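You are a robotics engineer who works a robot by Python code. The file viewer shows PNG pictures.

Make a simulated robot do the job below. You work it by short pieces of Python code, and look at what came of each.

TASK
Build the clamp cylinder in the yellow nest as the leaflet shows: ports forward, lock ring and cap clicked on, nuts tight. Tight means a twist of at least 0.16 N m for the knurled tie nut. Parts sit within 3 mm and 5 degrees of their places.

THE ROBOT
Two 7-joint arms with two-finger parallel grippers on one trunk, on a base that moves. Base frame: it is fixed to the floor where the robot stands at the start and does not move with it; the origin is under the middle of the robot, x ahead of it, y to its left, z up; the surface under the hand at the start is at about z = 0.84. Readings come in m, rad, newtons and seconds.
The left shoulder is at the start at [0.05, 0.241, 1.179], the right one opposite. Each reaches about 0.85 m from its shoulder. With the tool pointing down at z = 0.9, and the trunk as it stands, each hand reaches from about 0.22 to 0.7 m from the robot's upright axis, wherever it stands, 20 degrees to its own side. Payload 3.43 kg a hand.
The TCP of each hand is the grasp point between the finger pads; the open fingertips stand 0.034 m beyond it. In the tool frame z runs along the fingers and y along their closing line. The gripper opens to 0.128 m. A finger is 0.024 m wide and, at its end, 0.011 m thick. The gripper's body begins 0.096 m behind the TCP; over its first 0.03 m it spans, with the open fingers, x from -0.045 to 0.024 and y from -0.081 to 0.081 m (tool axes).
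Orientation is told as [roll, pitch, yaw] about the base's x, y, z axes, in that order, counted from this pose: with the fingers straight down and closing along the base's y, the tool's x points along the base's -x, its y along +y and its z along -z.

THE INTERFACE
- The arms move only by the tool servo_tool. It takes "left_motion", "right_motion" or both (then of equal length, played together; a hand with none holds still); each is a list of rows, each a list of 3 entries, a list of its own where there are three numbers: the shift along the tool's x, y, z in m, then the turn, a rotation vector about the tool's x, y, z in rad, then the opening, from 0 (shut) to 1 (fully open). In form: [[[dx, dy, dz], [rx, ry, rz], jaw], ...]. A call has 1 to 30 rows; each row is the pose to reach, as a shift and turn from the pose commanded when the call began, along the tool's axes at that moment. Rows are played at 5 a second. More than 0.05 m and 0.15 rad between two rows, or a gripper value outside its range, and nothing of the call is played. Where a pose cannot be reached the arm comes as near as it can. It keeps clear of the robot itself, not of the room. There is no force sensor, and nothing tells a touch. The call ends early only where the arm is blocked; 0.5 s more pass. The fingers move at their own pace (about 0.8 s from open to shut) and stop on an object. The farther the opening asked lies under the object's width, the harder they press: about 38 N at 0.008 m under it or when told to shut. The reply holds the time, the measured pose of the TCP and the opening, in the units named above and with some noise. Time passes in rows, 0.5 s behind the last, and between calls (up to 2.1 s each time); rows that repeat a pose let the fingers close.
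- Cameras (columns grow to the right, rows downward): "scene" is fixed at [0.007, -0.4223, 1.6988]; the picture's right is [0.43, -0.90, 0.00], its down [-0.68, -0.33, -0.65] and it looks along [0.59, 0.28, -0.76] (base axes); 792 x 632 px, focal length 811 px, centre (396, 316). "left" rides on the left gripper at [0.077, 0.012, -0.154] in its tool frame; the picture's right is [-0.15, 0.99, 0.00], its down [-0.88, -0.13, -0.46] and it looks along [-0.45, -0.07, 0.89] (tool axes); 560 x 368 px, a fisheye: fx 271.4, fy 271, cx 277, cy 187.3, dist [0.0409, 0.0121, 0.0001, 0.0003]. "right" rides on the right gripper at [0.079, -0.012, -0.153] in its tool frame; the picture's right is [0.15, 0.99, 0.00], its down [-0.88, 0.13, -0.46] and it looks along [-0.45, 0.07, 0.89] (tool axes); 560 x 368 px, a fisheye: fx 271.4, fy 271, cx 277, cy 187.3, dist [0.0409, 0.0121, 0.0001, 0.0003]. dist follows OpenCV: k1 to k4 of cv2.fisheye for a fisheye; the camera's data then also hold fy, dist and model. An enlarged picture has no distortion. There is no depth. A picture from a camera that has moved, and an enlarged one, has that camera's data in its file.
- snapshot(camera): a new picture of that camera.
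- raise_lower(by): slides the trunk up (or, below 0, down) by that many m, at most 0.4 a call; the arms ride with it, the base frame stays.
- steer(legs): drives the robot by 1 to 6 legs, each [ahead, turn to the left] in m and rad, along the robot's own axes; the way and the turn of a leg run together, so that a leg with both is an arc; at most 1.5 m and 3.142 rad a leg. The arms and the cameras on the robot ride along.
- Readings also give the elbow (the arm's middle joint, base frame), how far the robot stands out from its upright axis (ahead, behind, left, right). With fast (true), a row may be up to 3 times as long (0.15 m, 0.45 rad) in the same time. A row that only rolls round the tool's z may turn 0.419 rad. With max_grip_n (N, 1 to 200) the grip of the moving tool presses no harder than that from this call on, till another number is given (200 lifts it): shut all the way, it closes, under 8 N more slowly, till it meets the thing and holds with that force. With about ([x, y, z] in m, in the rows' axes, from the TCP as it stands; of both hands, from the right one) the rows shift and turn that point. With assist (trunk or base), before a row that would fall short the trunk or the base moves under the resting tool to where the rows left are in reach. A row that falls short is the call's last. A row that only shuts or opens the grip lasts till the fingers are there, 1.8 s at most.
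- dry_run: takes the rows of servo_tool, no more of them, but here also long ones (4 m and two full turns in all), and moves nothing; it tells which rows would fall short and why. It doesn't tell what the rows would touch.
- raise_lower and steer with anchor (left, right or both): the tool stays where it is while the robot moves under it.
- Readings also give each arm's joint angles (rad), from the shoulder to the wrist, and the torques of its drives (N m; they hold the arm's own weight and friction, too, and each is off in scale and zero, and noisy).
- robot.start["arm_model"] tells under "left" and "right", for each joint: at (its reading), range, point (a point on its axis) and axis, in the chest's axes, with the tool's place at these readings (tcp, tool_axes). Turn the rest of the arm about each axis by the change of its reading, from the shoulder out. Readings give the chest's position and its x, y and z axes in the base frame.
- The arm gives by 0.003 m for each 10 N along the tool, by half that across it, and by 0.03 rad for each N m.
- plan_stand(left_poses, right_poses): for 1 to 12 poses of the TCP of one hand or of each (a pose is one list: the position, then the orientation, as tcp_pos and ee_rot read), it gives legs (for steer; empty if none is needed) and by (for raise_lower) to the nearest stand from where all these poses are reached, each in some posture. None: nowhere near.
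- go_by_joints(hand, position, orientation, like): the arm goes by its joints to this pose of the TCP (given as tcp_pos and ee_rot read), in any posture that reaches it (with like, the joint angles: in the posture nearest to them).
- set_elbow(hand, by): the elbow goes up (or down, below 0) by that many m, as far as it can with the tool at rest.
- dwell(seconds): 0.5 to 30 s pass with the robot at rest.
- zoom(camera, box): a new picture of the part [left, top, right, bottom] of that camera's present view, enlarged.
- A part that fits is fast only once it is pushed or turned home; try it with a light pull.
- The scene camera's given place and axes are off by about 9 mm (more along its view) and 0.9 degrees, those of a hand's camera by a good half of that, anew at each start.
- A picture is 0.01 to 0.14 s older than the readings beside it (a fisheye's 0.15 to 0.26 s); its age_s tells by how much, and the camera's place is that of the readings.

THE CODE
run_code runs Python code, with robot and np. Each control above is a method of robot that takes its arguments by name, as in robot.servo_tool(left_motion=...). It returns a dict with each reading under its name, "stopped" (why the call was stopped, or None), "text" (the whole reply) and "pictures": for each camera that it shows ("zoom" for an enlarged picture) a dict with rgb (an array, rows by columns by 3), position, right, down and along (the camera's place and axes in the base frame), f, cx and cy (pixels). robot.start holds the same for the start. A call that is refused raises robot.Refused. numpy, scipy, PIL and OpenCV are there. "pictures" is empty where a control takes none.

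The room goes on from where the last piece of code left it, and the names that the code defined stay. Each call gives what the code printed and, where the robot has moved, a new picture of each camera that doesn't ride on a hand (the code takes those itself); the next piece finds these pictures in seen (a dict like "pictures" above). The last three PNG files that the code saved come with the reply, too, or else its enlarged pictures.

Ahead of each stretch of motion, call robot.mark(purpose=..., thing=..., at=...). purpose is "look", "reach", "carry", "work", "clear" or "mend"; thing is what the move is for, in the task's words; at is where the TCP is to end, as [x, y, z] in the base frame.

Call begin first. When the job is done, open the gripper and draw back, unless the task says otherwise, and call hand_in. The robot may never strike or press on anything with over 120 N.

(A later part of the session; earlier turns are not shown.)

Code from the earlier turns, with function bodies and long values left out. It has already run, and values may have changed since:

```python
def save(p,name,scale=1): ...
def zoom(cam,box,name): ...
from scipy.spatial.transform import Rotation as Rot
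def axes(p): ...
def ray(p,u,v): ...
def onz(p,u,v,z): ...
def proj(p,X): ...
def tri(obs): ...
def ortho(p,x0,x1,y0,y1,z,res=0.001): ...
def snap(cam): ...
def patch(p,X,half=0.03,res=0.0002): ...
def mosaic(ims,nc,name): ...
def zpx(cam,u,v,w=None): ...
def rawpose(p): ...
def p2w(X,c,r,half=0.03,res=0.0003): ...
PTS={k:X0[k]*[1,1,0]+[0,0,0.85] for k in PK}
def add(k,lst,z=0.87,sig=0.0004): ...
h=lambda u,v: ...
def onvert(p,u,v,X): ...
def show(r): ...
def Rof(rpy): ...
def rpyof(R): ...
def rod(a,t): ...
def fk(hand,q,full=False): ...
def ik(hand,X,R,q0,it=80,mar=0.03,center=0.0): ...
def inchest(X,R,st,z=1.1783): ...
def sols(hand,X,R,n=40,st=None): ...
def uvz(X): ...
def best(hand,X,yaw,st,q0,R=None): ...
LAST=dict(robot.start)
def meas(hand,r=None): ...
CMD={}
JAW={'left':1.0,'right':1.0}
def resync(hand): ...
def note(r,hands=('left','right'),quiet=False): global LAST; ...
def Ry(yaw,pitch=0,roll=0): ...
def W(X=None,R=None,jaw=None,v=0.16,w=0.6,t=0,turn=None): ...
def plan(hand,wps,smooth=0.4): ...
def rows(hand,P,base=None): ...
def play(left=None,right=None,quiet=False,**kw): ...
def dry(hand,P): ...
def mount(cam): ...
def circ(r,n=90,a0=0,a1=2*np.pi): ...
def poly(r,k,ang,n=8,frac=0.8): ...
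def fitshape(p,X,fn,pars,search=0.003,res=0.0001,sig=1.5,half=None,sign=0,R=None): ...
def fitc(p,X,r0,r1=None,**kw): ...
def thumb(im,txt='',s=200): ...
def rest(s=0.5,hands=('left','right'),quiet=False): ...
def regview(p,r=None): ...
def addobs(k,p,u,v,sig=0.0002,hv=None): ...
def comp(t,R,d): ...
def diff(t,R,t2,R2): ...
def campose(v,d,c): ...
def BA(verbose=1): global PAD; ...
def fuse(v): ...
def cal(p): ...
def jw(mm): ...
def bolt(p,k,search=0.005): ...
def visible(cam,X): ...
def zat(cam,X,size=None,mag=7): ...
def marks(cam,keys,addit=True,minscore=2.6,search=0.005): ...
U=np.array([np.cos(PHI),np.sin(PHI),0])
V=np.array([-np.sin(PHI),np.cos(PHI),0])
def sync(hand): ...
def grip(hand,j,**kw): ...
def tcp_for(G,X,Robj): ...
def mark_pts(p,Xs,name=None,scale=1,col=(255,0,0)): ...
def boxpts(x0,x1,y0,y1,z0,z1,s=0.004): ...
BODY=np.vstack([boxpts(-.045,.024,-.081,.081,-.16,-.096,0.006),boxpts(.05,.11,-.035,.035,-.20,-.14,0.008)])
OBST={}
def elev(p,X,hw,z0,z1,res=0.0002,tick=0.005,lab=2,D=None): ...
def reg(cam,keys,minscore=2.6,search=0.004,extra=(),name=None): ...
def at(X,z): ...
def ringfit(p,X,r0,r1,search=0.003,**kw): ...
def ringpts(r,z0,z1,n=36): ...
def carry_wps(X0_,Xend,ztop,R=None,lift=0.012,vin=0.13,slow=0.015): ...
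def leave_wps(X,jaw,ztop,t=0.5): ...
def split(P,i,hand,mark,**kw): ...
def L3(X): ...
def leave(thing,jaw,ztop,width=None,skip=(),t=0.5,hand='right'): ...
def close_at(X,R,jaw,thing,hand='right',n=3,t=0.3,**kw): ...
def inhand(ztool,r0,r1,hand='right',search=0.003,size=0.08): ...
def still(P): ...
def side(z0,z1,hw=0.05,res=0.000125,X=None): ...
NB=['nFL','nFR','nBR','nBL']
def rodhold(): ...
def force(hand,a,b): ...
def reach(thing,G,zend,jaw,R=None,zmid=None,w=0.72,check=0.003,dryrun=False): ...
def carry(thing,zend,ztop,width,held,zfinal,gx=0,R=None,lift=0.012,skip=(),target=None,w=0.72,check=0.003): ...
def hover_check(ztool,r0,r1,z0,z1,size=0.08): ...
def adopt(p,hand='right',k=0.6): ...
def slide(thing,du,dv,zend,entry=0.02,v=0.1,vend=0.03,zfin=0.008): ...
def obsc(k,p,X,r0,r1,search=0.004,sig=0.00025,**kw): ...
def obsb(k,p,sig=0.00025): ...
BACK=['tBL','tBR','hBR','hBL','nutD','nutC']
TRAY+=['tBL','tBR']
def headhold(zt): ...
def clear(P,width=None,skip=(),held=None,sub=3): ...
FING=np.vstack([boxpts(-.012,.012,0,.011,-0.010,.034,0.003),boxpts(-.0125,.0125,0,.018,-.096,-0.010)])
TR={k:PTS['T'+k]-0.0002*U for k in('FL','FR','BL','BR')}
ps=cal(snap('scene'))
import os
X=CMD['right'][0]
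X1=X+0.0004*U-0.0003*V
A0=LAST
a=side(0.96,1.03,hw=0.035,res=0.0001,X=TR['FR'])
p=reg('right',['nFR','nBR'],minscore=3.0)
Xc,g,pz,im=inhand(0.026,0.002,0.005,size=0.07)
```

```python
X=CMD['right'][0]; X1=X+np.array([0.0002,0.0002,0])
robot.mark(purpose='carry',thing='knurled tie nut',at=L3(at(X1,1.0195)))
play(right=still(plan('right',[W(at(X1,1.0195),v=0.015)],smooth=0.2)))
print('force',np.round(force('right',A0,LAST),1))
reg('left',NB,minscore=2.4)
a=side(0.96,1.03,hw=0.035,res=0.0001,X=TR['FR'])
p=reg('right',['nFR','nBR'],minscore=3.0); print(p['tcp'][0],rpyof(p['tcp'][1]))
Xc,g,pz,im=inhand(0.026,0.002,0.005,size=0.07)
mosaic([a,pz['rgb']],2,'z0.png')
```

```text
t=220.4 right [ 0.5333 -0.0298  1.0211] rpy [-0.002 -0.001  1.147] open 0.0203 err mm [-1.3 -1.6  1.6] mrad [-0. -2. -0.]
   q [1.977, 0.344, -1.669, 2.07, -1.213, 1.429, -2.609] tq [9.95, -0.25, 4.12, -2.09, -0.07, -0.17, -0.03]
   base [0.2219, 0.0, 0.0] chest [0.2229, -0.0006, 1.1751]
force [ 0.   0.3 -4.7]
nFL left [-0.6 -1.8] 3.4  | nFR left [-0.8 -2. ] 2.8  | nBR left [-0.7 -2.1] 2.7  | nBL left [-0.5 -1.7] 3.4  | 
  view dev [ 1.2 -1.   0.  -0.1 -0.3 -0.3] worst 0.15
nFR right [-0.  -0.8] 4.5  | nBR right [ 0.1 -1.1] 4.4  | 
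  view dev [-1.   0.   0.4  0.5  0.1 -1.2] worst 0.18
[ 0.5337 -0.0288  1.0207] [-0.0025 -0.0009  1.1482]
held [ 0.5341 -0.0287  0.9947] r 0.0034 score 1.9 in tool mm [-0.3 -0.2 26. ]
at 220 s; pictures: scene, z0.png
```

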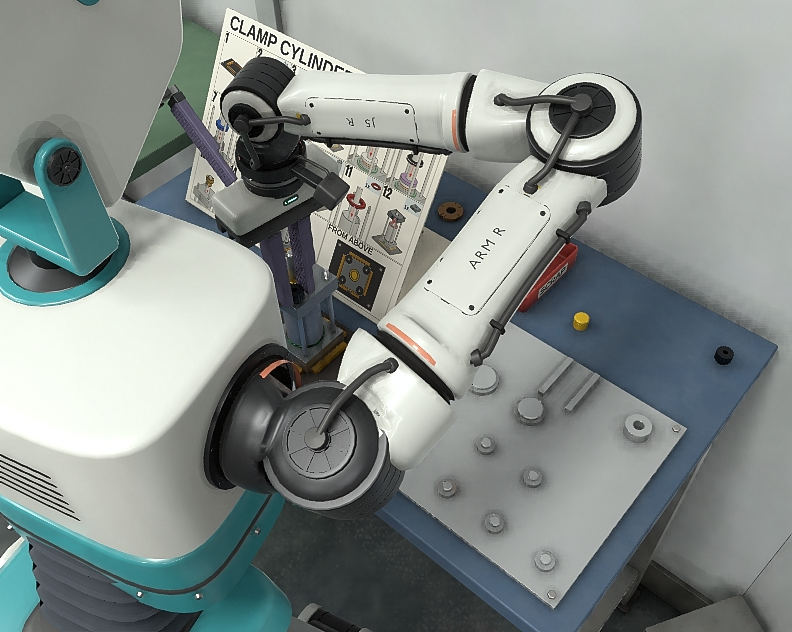

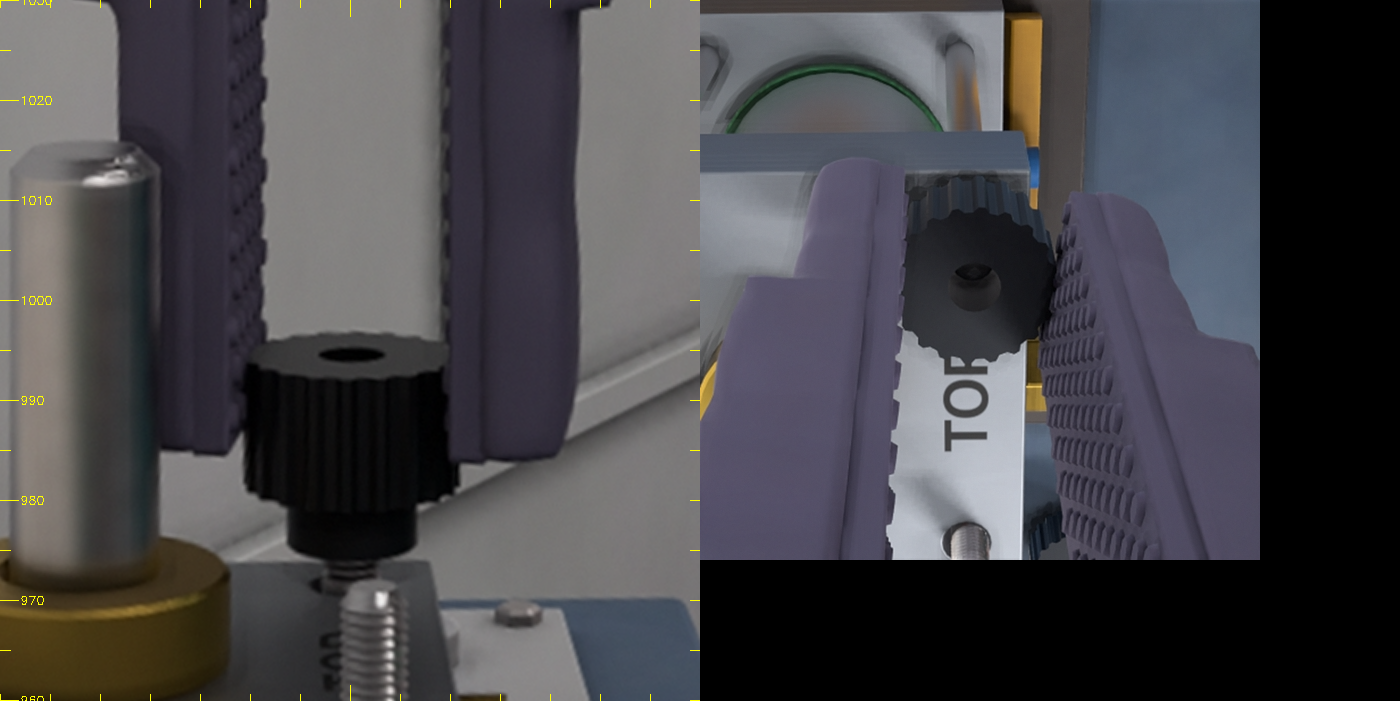

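```python
def screw(hand,ang,dz,step=0.3,dxy=(0,0,0),hold=1,ramp=True):
    """roll about the tool's z (clockwise from above for ang>0), sinking dz"""
    X,R=CMD[hand]; n=max(1,int(np.ceil(abs(ang)/step+(1 if ramp else 0))))
    wts=np.ones(n)
    if ramp and n>2: wts[0]=wts[-1]=0.5
    s=np.cumsum(wts)/wts.sum()
    P=[(X+(np.array(dxy)-[0,0,dz])*k,R@rod(np.array([0,0,1.]),ang*k),JAW[hand]) for k in s]
    return P+[P[-1]]*hold
def play_roll(hand,P,**kw):
    """rows as accumulated roll; keeps the rotation vector continuous past pi"""
    X0,R0=CMD[hand]; rows_=[]; acc=0.; Rp=R0
    for X,R,j in P:
        acc+=Rot.from_matrix(Rp.T@R).as_rotvec()[2]; Rp=R
        rows_.append([[float(x) for x in R0.T@(X-X0)],[0.,0.,float(acc)],round(j,4)])
    r=robot.servo_tool(**{hand+'_motion':rows_},**kw); CMD[hand]=P[-1][:2]; JAW[hand]=P[-1][2]
    note(r,(hand,))
    if r['stopped']: print(r['text'])
    return r
X=CMD['right'][0]
robot.mark(purpose='work',thing='knurled tie nut',at=L3(X-[0,0,0.001]))
P=screw('right',np.pi*0.98,0.001,dxy=0.0002*U)
r=play_roll('right',P)
print('force',np.round(force('right',A0,LAST),1))
reg('left',NB,minscore=2.4)
a=side(0.96,1.03,hw=0.035,res=0.0001,X=TR['FR'])
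p=cal(snap('right')); pz=zat('right',at(TR['FR'],0.993),size=0.07)
mosaic([a,pz['rgb']],2,'z0.png')
```

```text
t=223.2 right [ 0.5337 -0.028   1.0186] rpy [-0.002  0.004 -1.925] open 0.0203 err mm [-1.1  0.2  0.1] mrad [4. 1. 6.]
   q [2.409, 0.211, -2.072, 2.07, -0.88, 1.031, 0.229] tq [9.03, 0.72, 2.62, -3.19, -0.01, -0.49, 0.0]
   base [0.2219, 0.0001, 0.0] chest [0.2231, -0.0006, 1.1762]
force [ 1.8  1.  -7.2]
nFL left [-0.3 -1.6] 3.5  | nFR left [-0.5 -1.6] 2.9  | nBR left [-0.6 -1.5] 2.7  | nBL left [-0.4 -1.4] 3.6  | 
  view dev [ 1.  -1.1 -0.1  0.  -0.4 -0.3] worst 0.18
at 223 s; pictures: scene, z0.png
```

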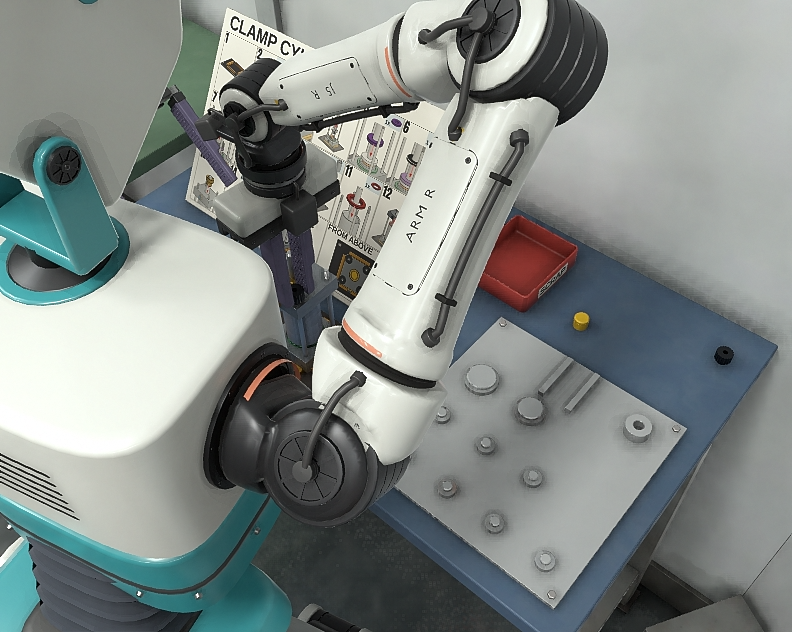

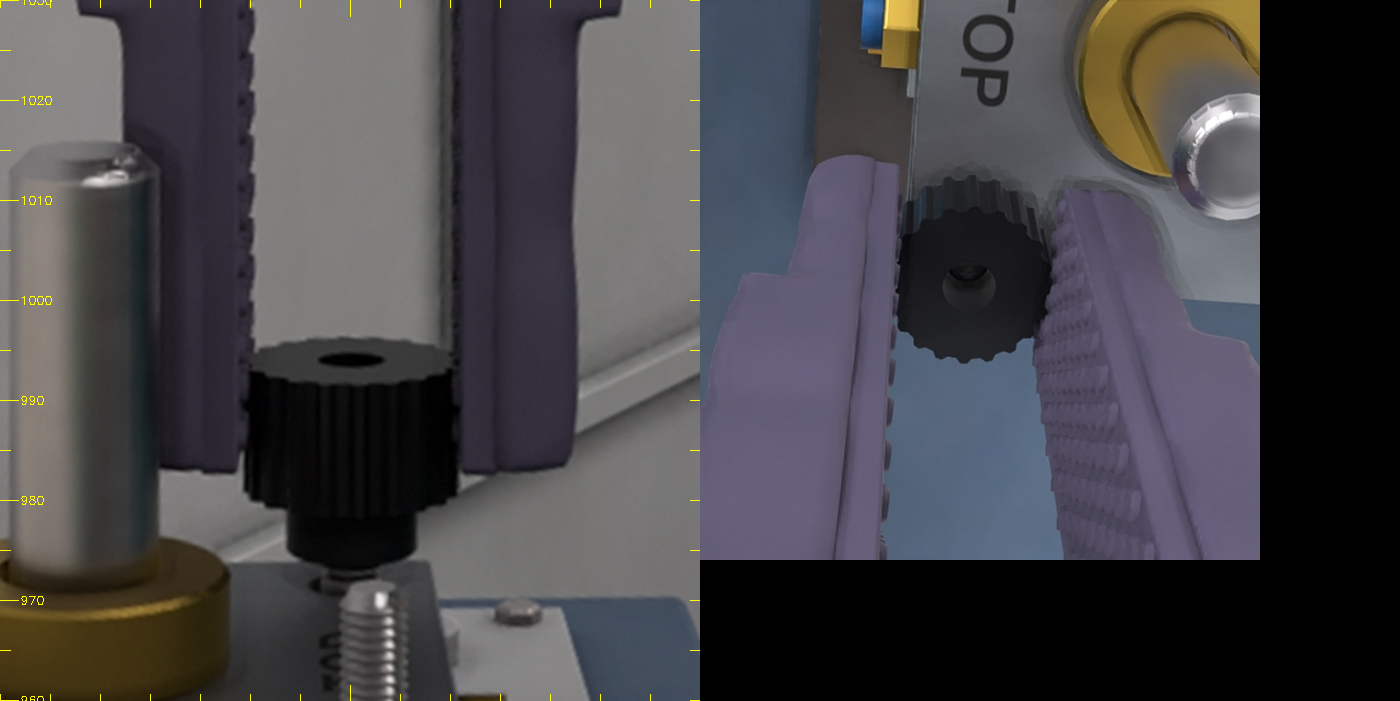

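```python
print(LAST["right joints allow a turn about the tool's z of"])
def nutz(X,z0=0.96,z1=1.01,cam='left'):
    return side(z0,z1,hw=0.025,res=0.0000625,X=X)
b0=nutz(TR['FR'])
X=CMD['right'][0]
robot.mark(purpose='work',thing='knurled tie nut',at=L3(X-[0,0,0.0004]))
P=screw('right',2.6,0.0003)
r=play_roll('right',P)
print(LAST["right joints allow a turn about the tool's z of"])
print('force',np.round(force('right',A0,LAST),1))
reg('left',NB,minscore=2.4)
b1=nutz(TR['FR'])
mosaic([b0,b1],2,'z0.png')
```

```text
[3.142, -3.491]
t=225.7 right [ 0.5343 -0.0305  1.0178] rpy [-0.003  0.     1.757] open 0.0203 err mm [-0.5 -2.3 -0.4] mrad [ 0. -2.  5.]
   q [2.665, 0.026, -2.302, 2.075, -0.515, 0.819, 2.524] tq [7.29, 2.55, 1.53, -4.36, -0.01, -0.31, -0.06]
   base [0.2219, 0.0001, 0.0] chest [0.2231, -0.0006, 1.1767]
[1.047, -6.109]
force [ 3.6 -0.2 -6.5]
nFL left [-0.7 -2.8] 3.4  | nFR left [-1.  -3.3] 2.8  | nBR left [-0.8 -3.5] 2.7  | nBL left [-0.4 -2.8] 3.6  | 
  view dev [ 1.7 -1.2  0.1 -0.1  0.  -0.3] worst 0.15
at 226 s; pictures: scene, z0.png
```

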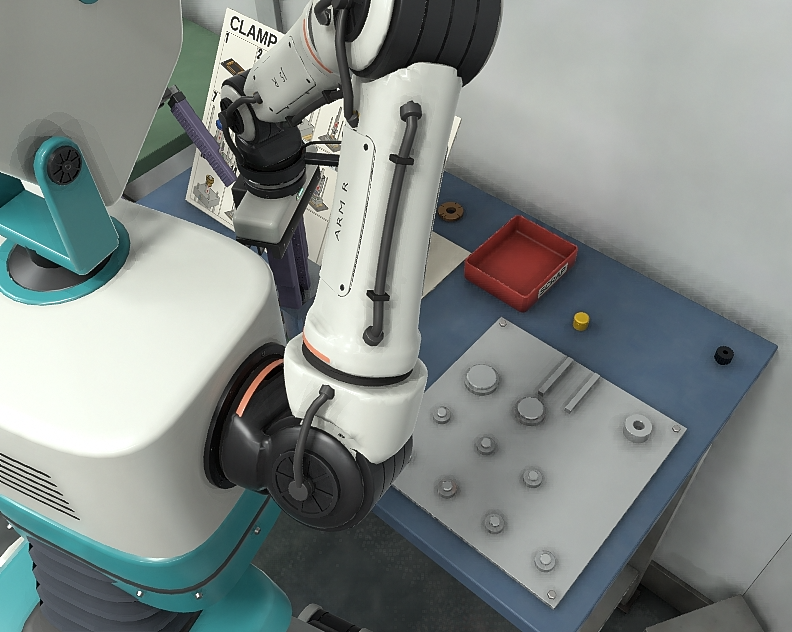

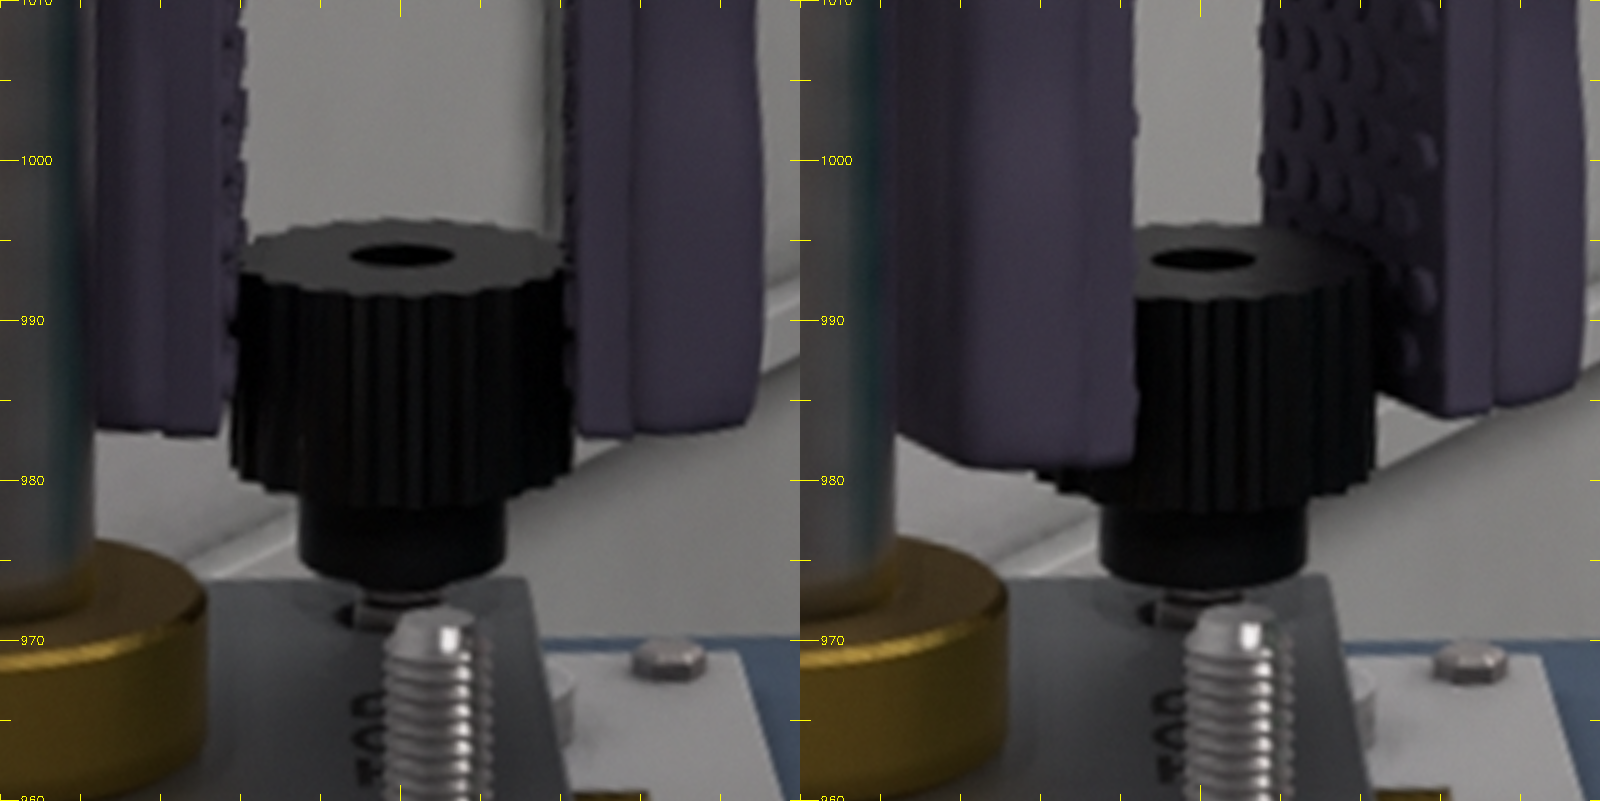

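```python
X,R=CMD['right']
robot.mark(purpose='work',thing='knurled tie nut',at=L3(X))
P=screw('right',0.6,0.0,step=0.35,hold=0,ramp=False)
Xe,Re,_=P[-1]
P+=[(Xe+[0,0,0.001],Re,jw(26))]*2
r=play_roll('right',P)
print(LAST["right joints allow a turn about the tool's z of"])
reg('left',NB,minscore=2.4)
a=side(0.96,1.03,hw=0.035,res=0.0001,X=TR['FR'])
p=reg('right',['nFR','nBR'],minscore=3.0); print(p['tcp'][0],rpyof(p['tcp'][1]))
Xc,g,pz,im=inhand(p['tcp'][0][2]-0.9937,0.002,0.005,size=0.07)
mosaic([a,pz['rgb']],2,'z0.png')
```

```text
t=227.1 right [ 0.5348 -0.0279  1.0178] rpy [ 0.003 -0.002  1.156] open 0.0262 err mm [ 0.   0.3 -1.4] mrad [3. 2. 4.]
   q [2.765, -0.073, -2.393, 2.072, -0.291, 0.761, 2.927] tq [8.51, 4.57, 1.24, -4.55, 0.02, -0.06, -0.04]
   base [0.2219, 0.0001, 0.0] chest [0.2234, -0.0005, 1.1766]
[0.524, -6.283]
nFL left [-0.4 -1.6] 3.5  | nFR left [-0.6 -1.9] 2.8  | nBR left [-0.6 -1.9] 2.6  | nBL left [-0.3 -1.7] 3.5  | 
  view dev [ 1.1 -1.1  0.   0.1 -0.4 -0.5] worst 0.15
nFR right [-0.2  0.8] 4.4  | nBR right [-0.1  0.5] 4.5  | 
  view dev [ 0.4 -0.6 -0.2  1.2  0.5 -0.7] worst 0.15
[ 0.5352 -0.0285  1.0179] [ 0.0018 -0.0015  1.1567]
held [ 0.5344 -0.0286  0.9937] r 0.0034 score 1.9 in tool mm [ 0.4  0.7 24.2]
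at 227 s; pictures: scene, z0.png
```

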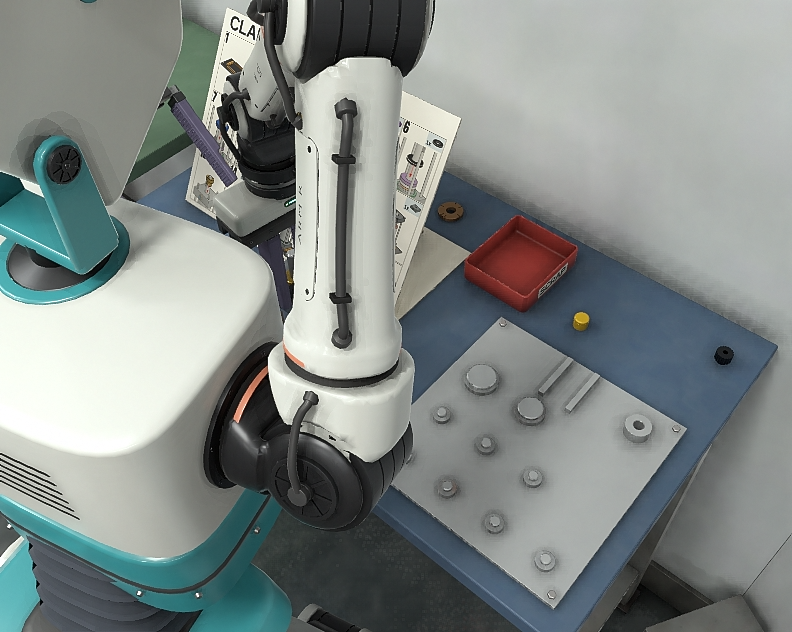

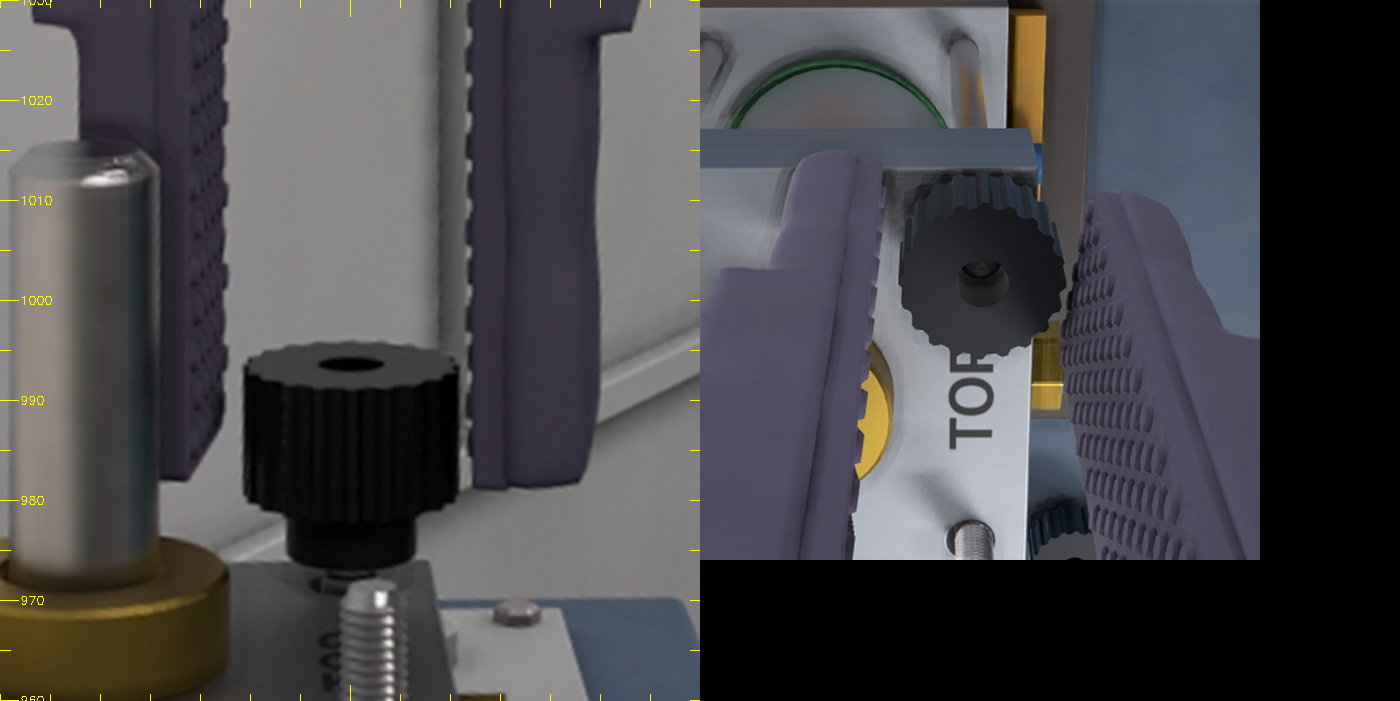

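```python
def rewind(hand,ang,dz=0.,dxy=(0,0,0),step=0.41):
    P=screw(hand,-ang,-dz,step=step,dxy=dxy,hold=0)
    return P+[(P[-1][0],P[-1][1],JAW[hand])]
X,R=CMD['right']
robot.mark(purpose='work',thing='knurled tie nut',at=L3(X))
P=rewind('right',2*np.pi,dz=0.0005,dxy=(-0.0003,0,0))
r=play_roll('right',P)
print(LAST["right joints allow a turn about the tool's z of"])
reg('left',NB,minscore=2.4)
a=side(0.96,1.03,hw=0.035,res=0.0001,X=TR['FR'])
p=reg('right',['nFR','nBR'],minscore=3.0); print(p['tcp'][0],rpyof(p['tcp'][1]))
Xc,g,pz,im=inhand(p['tcp'][0][2]-0.9937,0.002,0.005,size=0.07)
mosaic([a,pz['rgb']],2,'z0.png')
```

```text
t=231.1 right [ 0.5337 -0.0282  1.0185] rpy [-0.002  0.001  1.155] open 0.0262 err mm [-0.8  0.  -1.2] mrad [-2. -1.  3.]
   q [1.85, 0.346, -1.557, 2.07, -1.29, 1.543, -2.58] tq [12.17, -0.22, 5.2, -2.25, 0.04, -0.1, -0.01]
   base [0.2219, 0.0001, 0.0] chest [0.2232, 0.001, 1.1762]
[6.283, -0.349]
nFL left [ 0.  -0.1] 3.4  | nFR left [-0.   0.2] 2.9  | nBR left [-0.2 -0.1] 2.7  | nBL left [-0.1  0.1] 3.3  | 
  view dev [ 1.1 -0.9  0.1  0.2 -0.3 -0.5] worst 0.1
nFR right [0.  0.5] 4.3  | nBR right [ 0.  -0.1] 4.2  | 
  view dev [-0.2 -0.8 -0.2  0.1  0.7 -2. ] worst 0.31
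[ 0.5345 -0.0283  1.0187] [-0.0021  0.0017  1.157 ]
held [ 0.5344 -0.0285  0.9937] r 0.0034 score 2.0 in tool mm [ 0.2  0.1 25. ]
at 231 s; pictures: scene, z0.png
```

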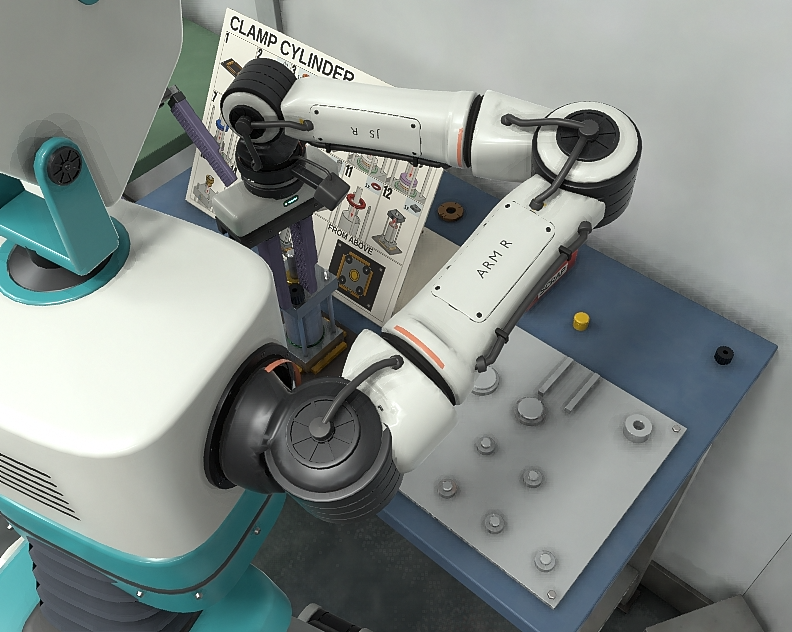

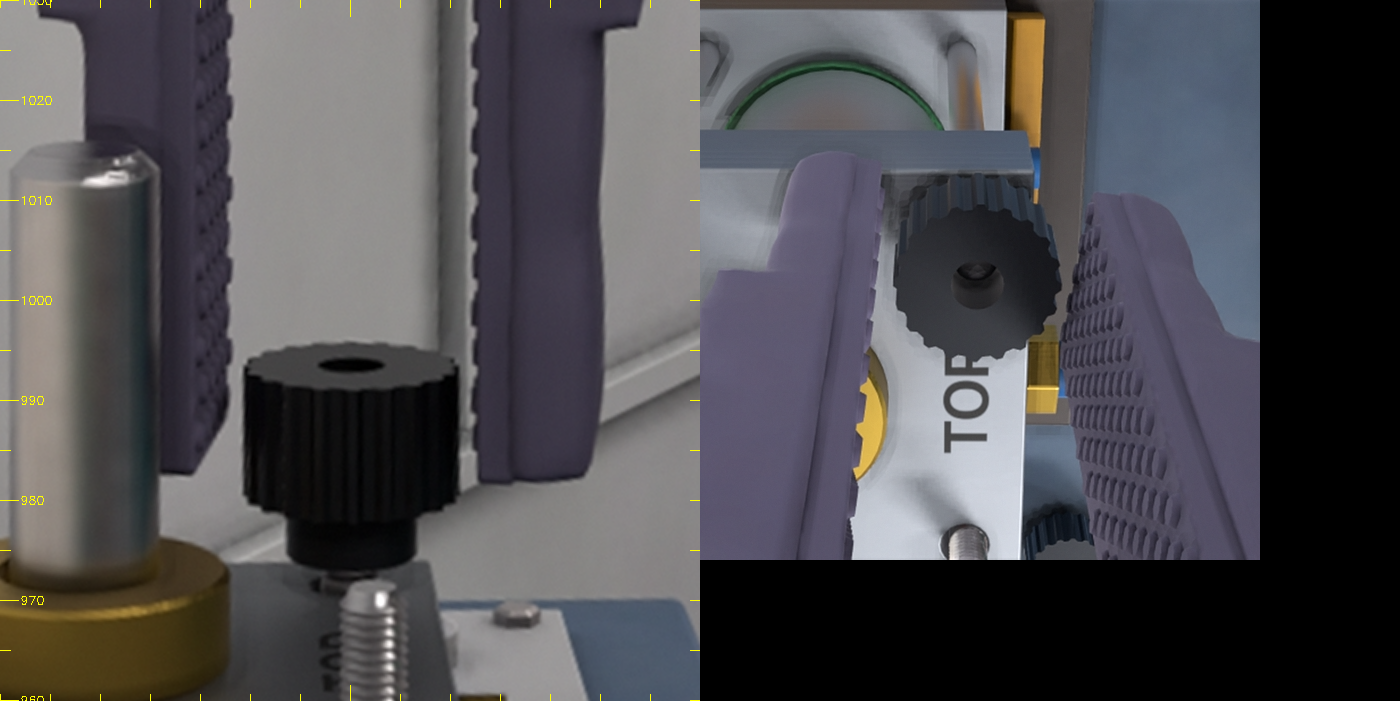

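```python
def stroke(hand,ang=2*np.pi,dz=None,step=0.38,dxy=(0,0,0),grip=True):
    X,R=CMD[hand]; dz=ang/(2*np.pi)*0.001 if dz is None else dz
    j0=JAW[hand]; JAW[hand]=0.0
    P=([(X,R,0.0)] if grip else [])+screw(hand,ang,dz,step=step,dxy=dxy,hold=1); JAW[hand]=j0
    return P
X,R=CMD['right']
robot.mark(purpose='work',thing='knurled tie nut',at=L3(X-[0,0,0.001]))
r=play_roll('right',stroke('right'))
print(LAST["right joints allow a turn about the tool's z of"])
reg('left',NB,minscore=2.4)
a=nutz(TR['FR'])
p=reg('right',['nFR','nBR'],minscore=3.0); print(p['tcp'][0],rpyof(p['tcp'][1]))
pz=zat('right',at(TR['FR'],0.993),size=0.07)
mosaic([a,pz['rgb']],2,'z0.png')
```

```text
t=235.8 right [ 0.534  -0.0287  1.0187] rpy [-0.001 -0.001  1.148] open 0.0203 err mm [-0.5 -0.5 -0. ] mrad [ 0. -1. -4.]
   q [2.758, -0.066, -2.382, 2.073, -0.316, 0.766, 2.962] tq [8.38, 4.21, 1.2, -4.83, 0.03, 0.07, -0.01]
   base [0.2219, 0.0001, 0.0] chest [0.2232, 0.001, 1.1765]
[0.524, -6.283]
nFL left [-0.3 -1.8] 3.7  | nFR left [-0.5 -2.1] 2.9  | nBR left [-0.5 -2.2] 2.7  | nBL left [-0.3 -1.8] 3.5  | 
  view dev [ 1.2 -1.2  0.   0.3 -0.3 -0.4] worst 0.14
nFR right [-0.1  0.1] 4.3  | nBR right [-0.6 -3.4] 4.5  | 
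  view dev [-0.9 -0.5  0.1  0.7  0.5 -0.5] worst 2.39
[ 0.5348 -0.028   1.0186] [-0.0017 -0.0005  1.1485]
at 236 s; pictures: scene, z0.png
```

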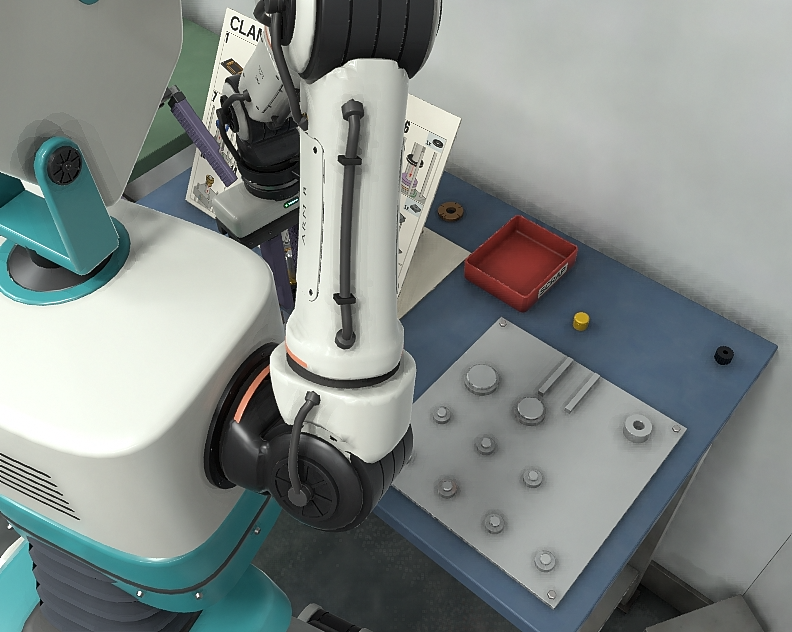

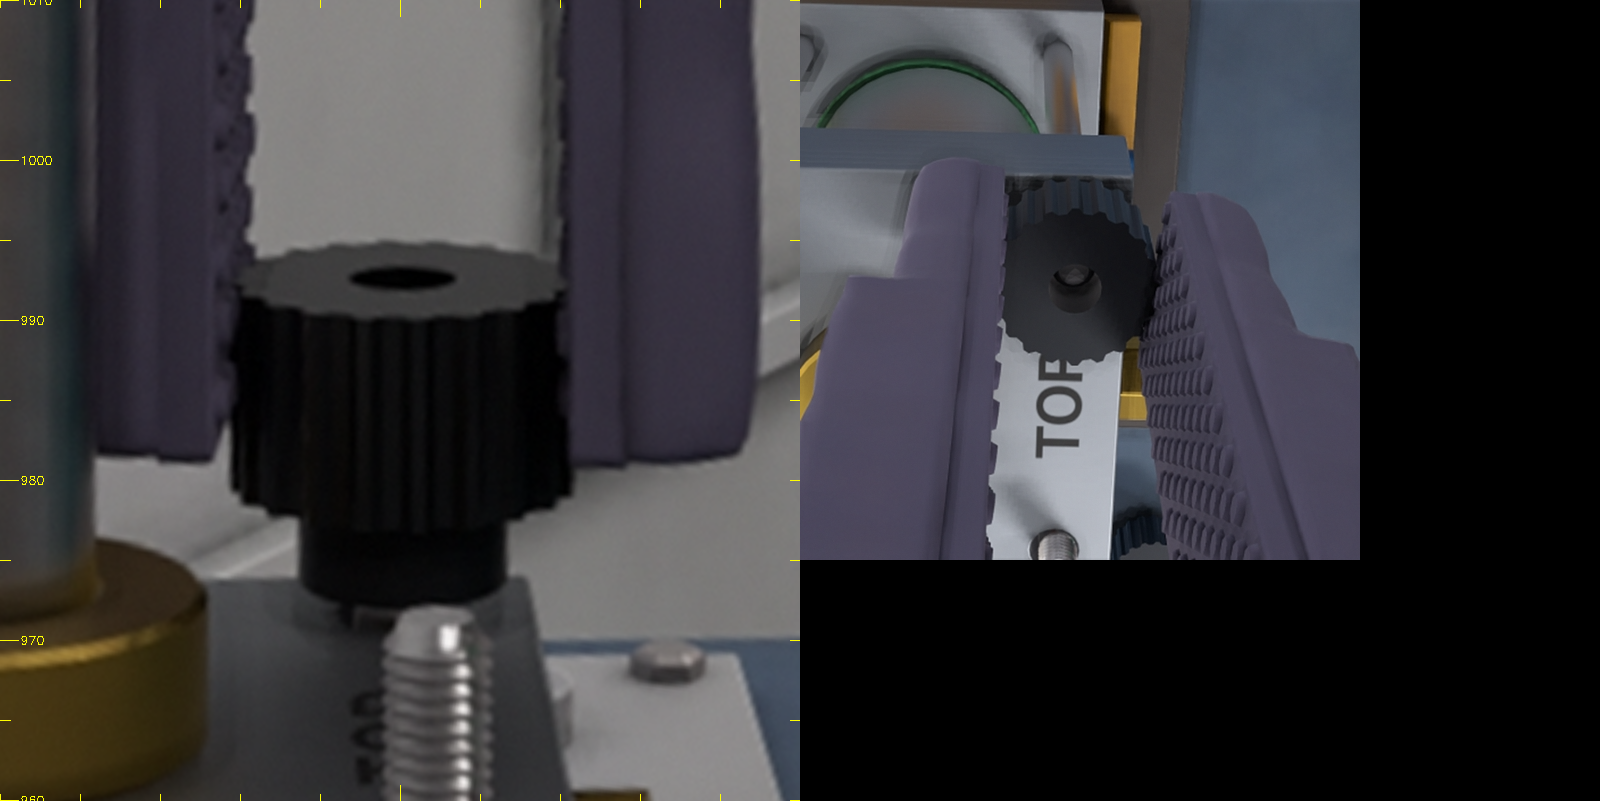

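```python
def cycle(hand,back=2*np.pi,ang=2*np.pi,rise=0.001,dz=None,jaw=26,dxy=(0,0,0),step=0.38,thing='knurled tie nut',**kw):
    X,R=CMD[hand]; robot.mark(purpose='work',thing=thing,at=L3(X))
    j0=JAW[hand]; JAW[hand]=jw(jaw)
    P=[(X,R,jw(jaw))]+screw(hand,-back,-rise,step=0.41,dxy=dxy,hold=0); JAW[hand]=j0
    P+=[P[-1],(P[-1][0],P[-1][1],0.0)]
    r=play_roll(hand,P,**kw)
    if r['stopped']: raise RuntimeError('stopped')
    return play_roll(hand,stroke(hand,ang,dz,step=step,grip=False))
r=cycle('right')
print(LAST["right joints allow a turn about the tool's z of"])
reg('left',NB,minscore=2.4)
a=nutz(TR['FR'])
p=reg('right',['nFR','nBR'],minscore=3.0); print(p['tcp'][0],rpyof(p['tcp'][1]))
pz=zat('right',at(TR['FR'],0.993),size=0.07)
mosaic([a,pz['rgb']],2,'z0.png')
```

```text
t=241.2 right [ 0.5347 -0.0289  1.0191] rpy [ 0.001 -0.002  1.151] open 0.0203 err mm [ 0.2 -0.7 -0.6] mrad [ 2.  1. -1.]
   q [1.836, 0.349, -1.55, 2.073, -1.297, 1.548, -2.571] tq [11.59, 0.37, 5.43, -2.04, -0.02, -0.06, 0.0]
   base [0.2219, 0.0001, 0.0] chest [0.2231, -0.0006, 1.1771]
t=245.2 right [ 0.533  -0.0298  1.0187] rpy [-0.003 -0.004  1.154] open 0.0202 err mm [-1.5 -1.6 -0. ] mrad [ 2. -4.  2.]
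   q [2.742, -0.049, -2.368, 2.075, -0.353, 0.77, 2.986] tq [8.37, 3.92, 1.08, -4.39, 0.03, -0.11, -0.01]
   base [0.2219, 0.0, 0.0] chest [0.2239, -0.001, 1.1761]
[0.524, -6.283]
nFL left [-0.5 -2.5] 3.5  | nFR left [-0.7 -2.6] 2.9  | nBR left [-0.6 -2.6] 2.7  | nBL left [-0.4 -2.3] 3.5  | 
  view dev [ 1.5 -1.1 -0.1  0.4 -0.3 -0.4] worst 0.22
nFR right [-1.4  1.6] 4.4  | nBR right [-2.8 -3.9] 4.3  | 
  view dev [-2.5 -1.  -0.1  0.1  1.2 -1.5] worst 2.77
[ 0.5349 -0.0279  1.0188] [-0.0031 -0.0028  1.1555]
at 245 s; pictures: scene, z0.png
```

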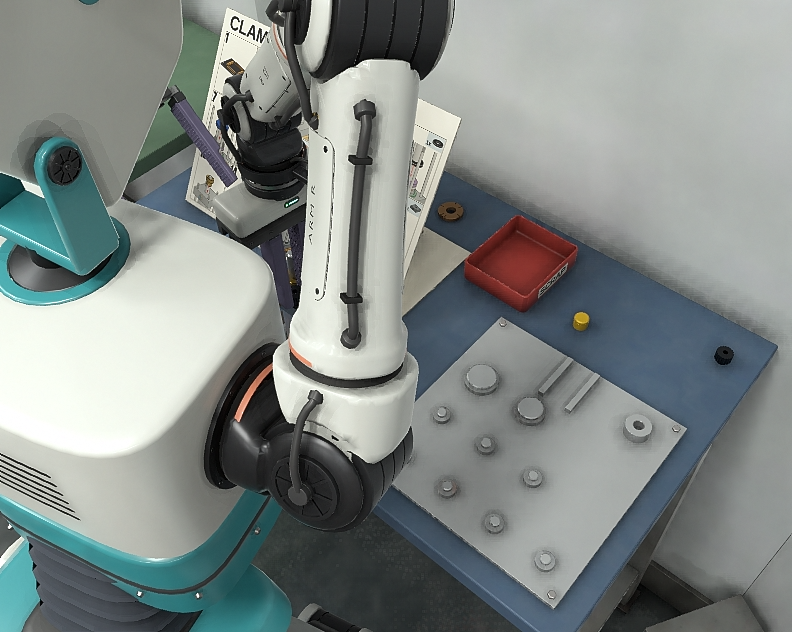

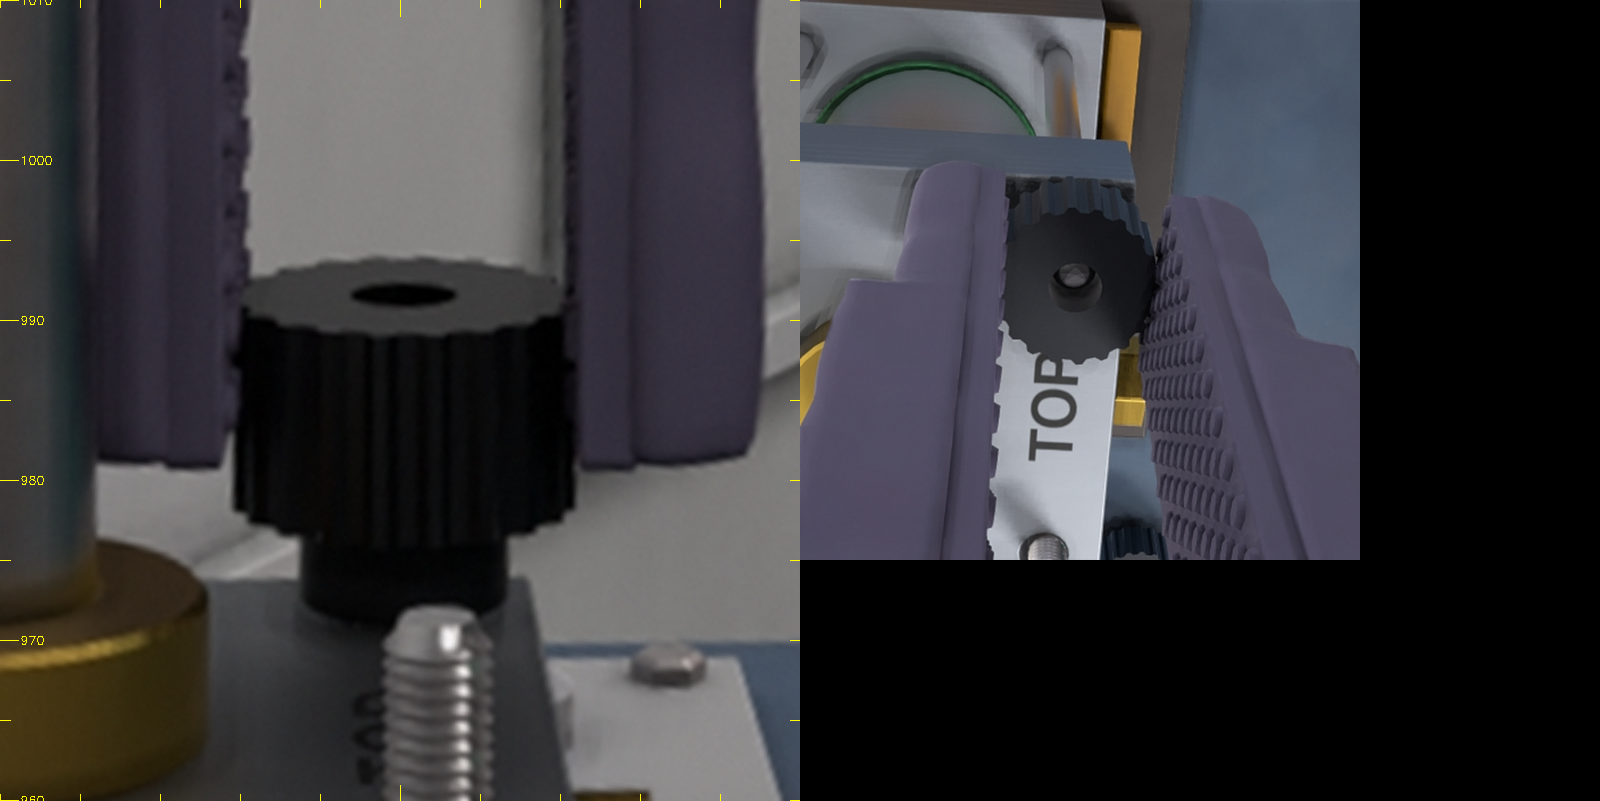

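```python
def tq7(hand,n=8):
    v=[]
    for i in range(n):
        r=robot.snapshot(camera='scene')
        k=hand+'_joint torques'
        if k not in r: return None
        v.append(r[k][6])
    return round(float(np.mean(v)),3),round(float(np.std(v)),3)
print('before',tq7('right'))
r=cycle('right',ang=4.7)
print('after',tq7('right'))
reg('left',NB,minscore=2.4)
a=nutz(TR['FR'])
p=cal(snap('right'))
pz=zat('right',at(TR['FR'],0.991),size=0.07)
mosaic([a,pz['rgb']],2,'z0.png')
```

```text
before None
t=250.6 right [ 0.533  -0.0298  1.0192] rpy [ 0.002 -0.002  1.158] open 0.0202 err mm [-1.5 -1.6 -0.5] mrad [2. 2. 6.]
   q [1.833, 0.349, -1.545, 2.073, -1.3, 1.55, -2.576] tq [11.71, 0.22, 5.41, -2.14, -0.01, -0.05, -0.06]
   base [0.2219, 0.0001, 0.0] chest [0.223, -0.0002, 1.1769]
t=253.9 right [ 0.5331 -0.0298  1.0186] rpy [ 0.    -0.004  2.74 ] open 0.0195 err mm [-1.4 -1.6 -0.4] mrad [1. 4. 5.]
   q [2.44, 0.192, -2.105, 2.073, -0.843, 1.0, 1.815] tq [10.0, 2.73, 4.12, -4.8, 0.01, 0.0, -0.11]
   base [0.2219, 0.0001, 0.0] chest [0.2236, -0.0004, 1.176]
after None
nFL left [-0.2 -1.6] 3.4  | nFR left [-0.4 -1.9] 2.9  | nBR left [-0.3 -2. ] 2.7  | nBL left [-0.1 -1.7] 3.5  | 
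  view dev [ 1.1 -1.2  0.1  0.4 -0.4 -0.6] worst 0.13
at 254 s; pictures: scene, z0.png
```

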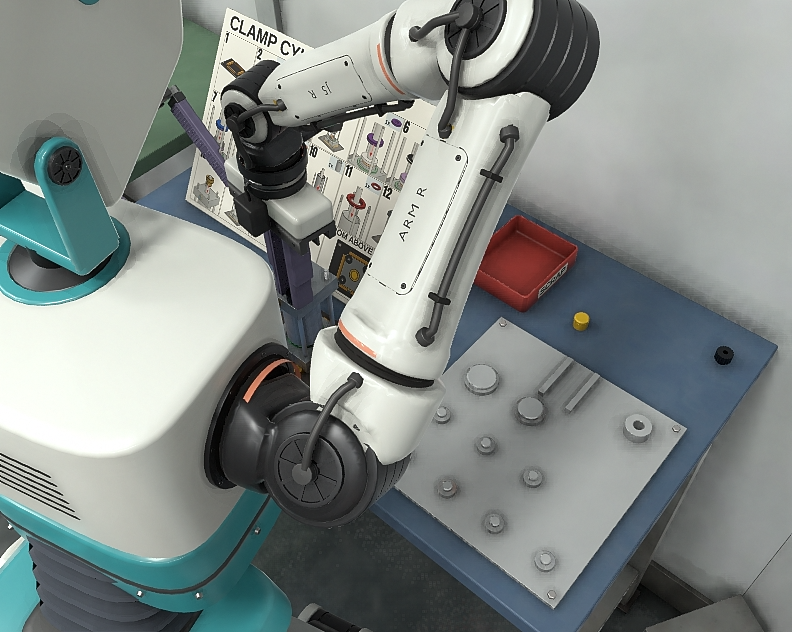

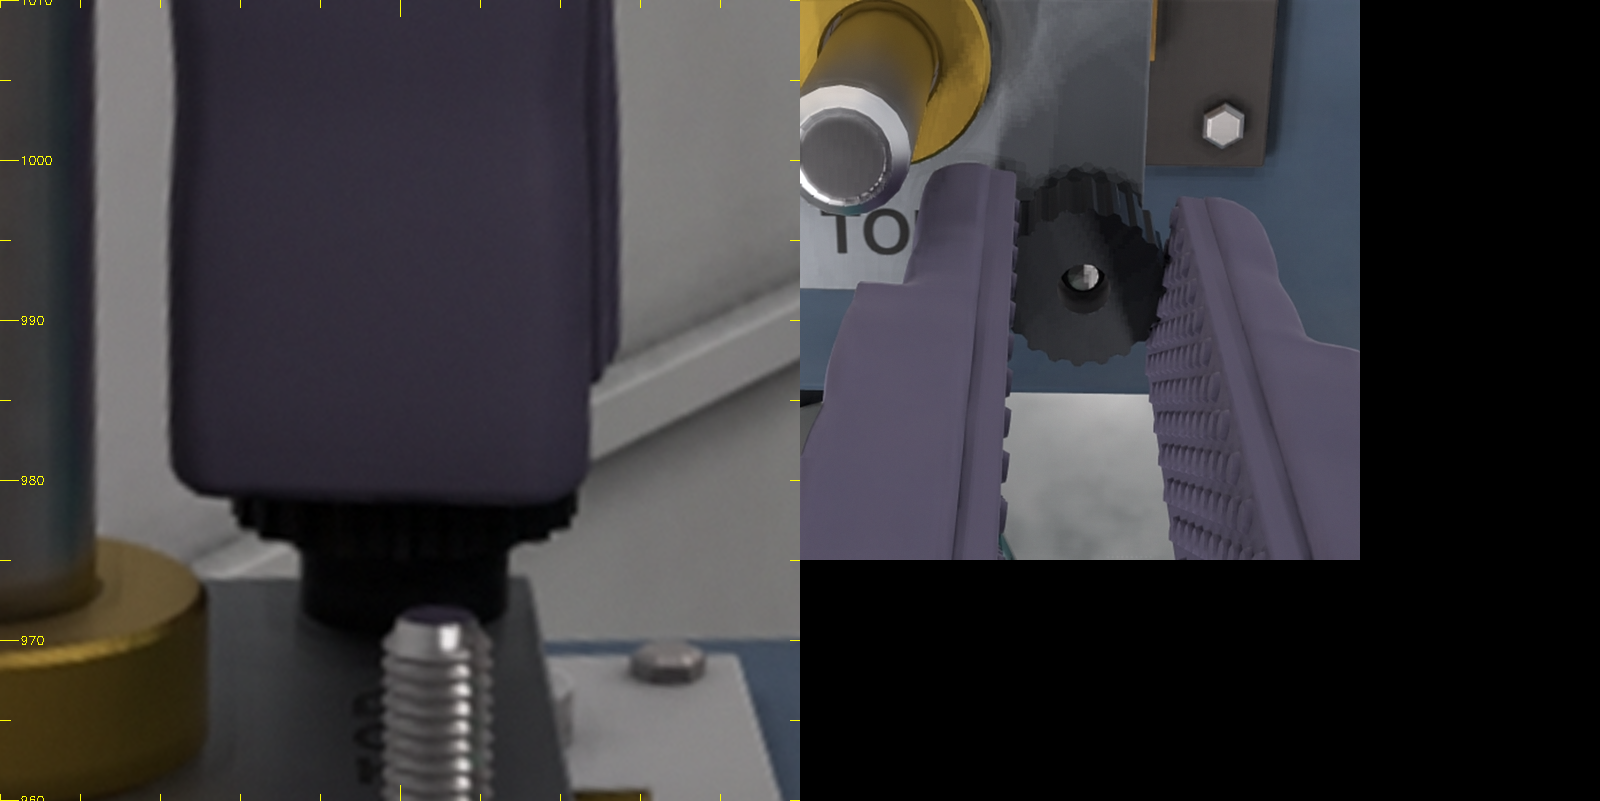

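```python
pz0=pz
X,R=CMD['right']; robot.mark(purpose='work',thing='knurled tie nut',at=L3(X))
r=play_roll('right',stroke('right',0.9,step=0.2,grip=False))
reg('left',NB,minscore=2.4)
a=nutz(TR['FR'])
p=cal(snap('right'))
pz=zat('right',at(TR['FR'],0.991),size=0.07)
mosaic([a,pz['rgb']],2,'z0.png')
print(robot.snapshot(camera='right').keys())
```

```text
t=255.5 right [ 0.533  -0.0298  1.0184] rpy [ 0.    -0.002  1.836] open 0.0195 err mm [-1.5 -1.6 -0.4] mrad [1. 1. 1.]
   q [2.604, 0.079, -2.251, 2.073, -0.618, 0.862, 2.532] tq [9.31, 2.88, 2.48, -4.39, 0.03, -0.03, -0.03]
   base [0.2219, 0.0001, 0.0] chest [0.2234, -0.0003, 1.176]
nFL left [-0.5 -1.5] 3.5  | nFR left [-0.7 -1.8] 2.8  | nBR left [-0.6 -2. ] 2.7  | nBL left [-0.4 -1.6] 3.5  | 
  view dev [ 1.1 -1.   0.1  0.3 -0.4 -0.5] worst 0.1
dict_keys(['stopped', 'text', 'taken', 'pictures'])
at 256 s; pictures: scene, z0.png
```

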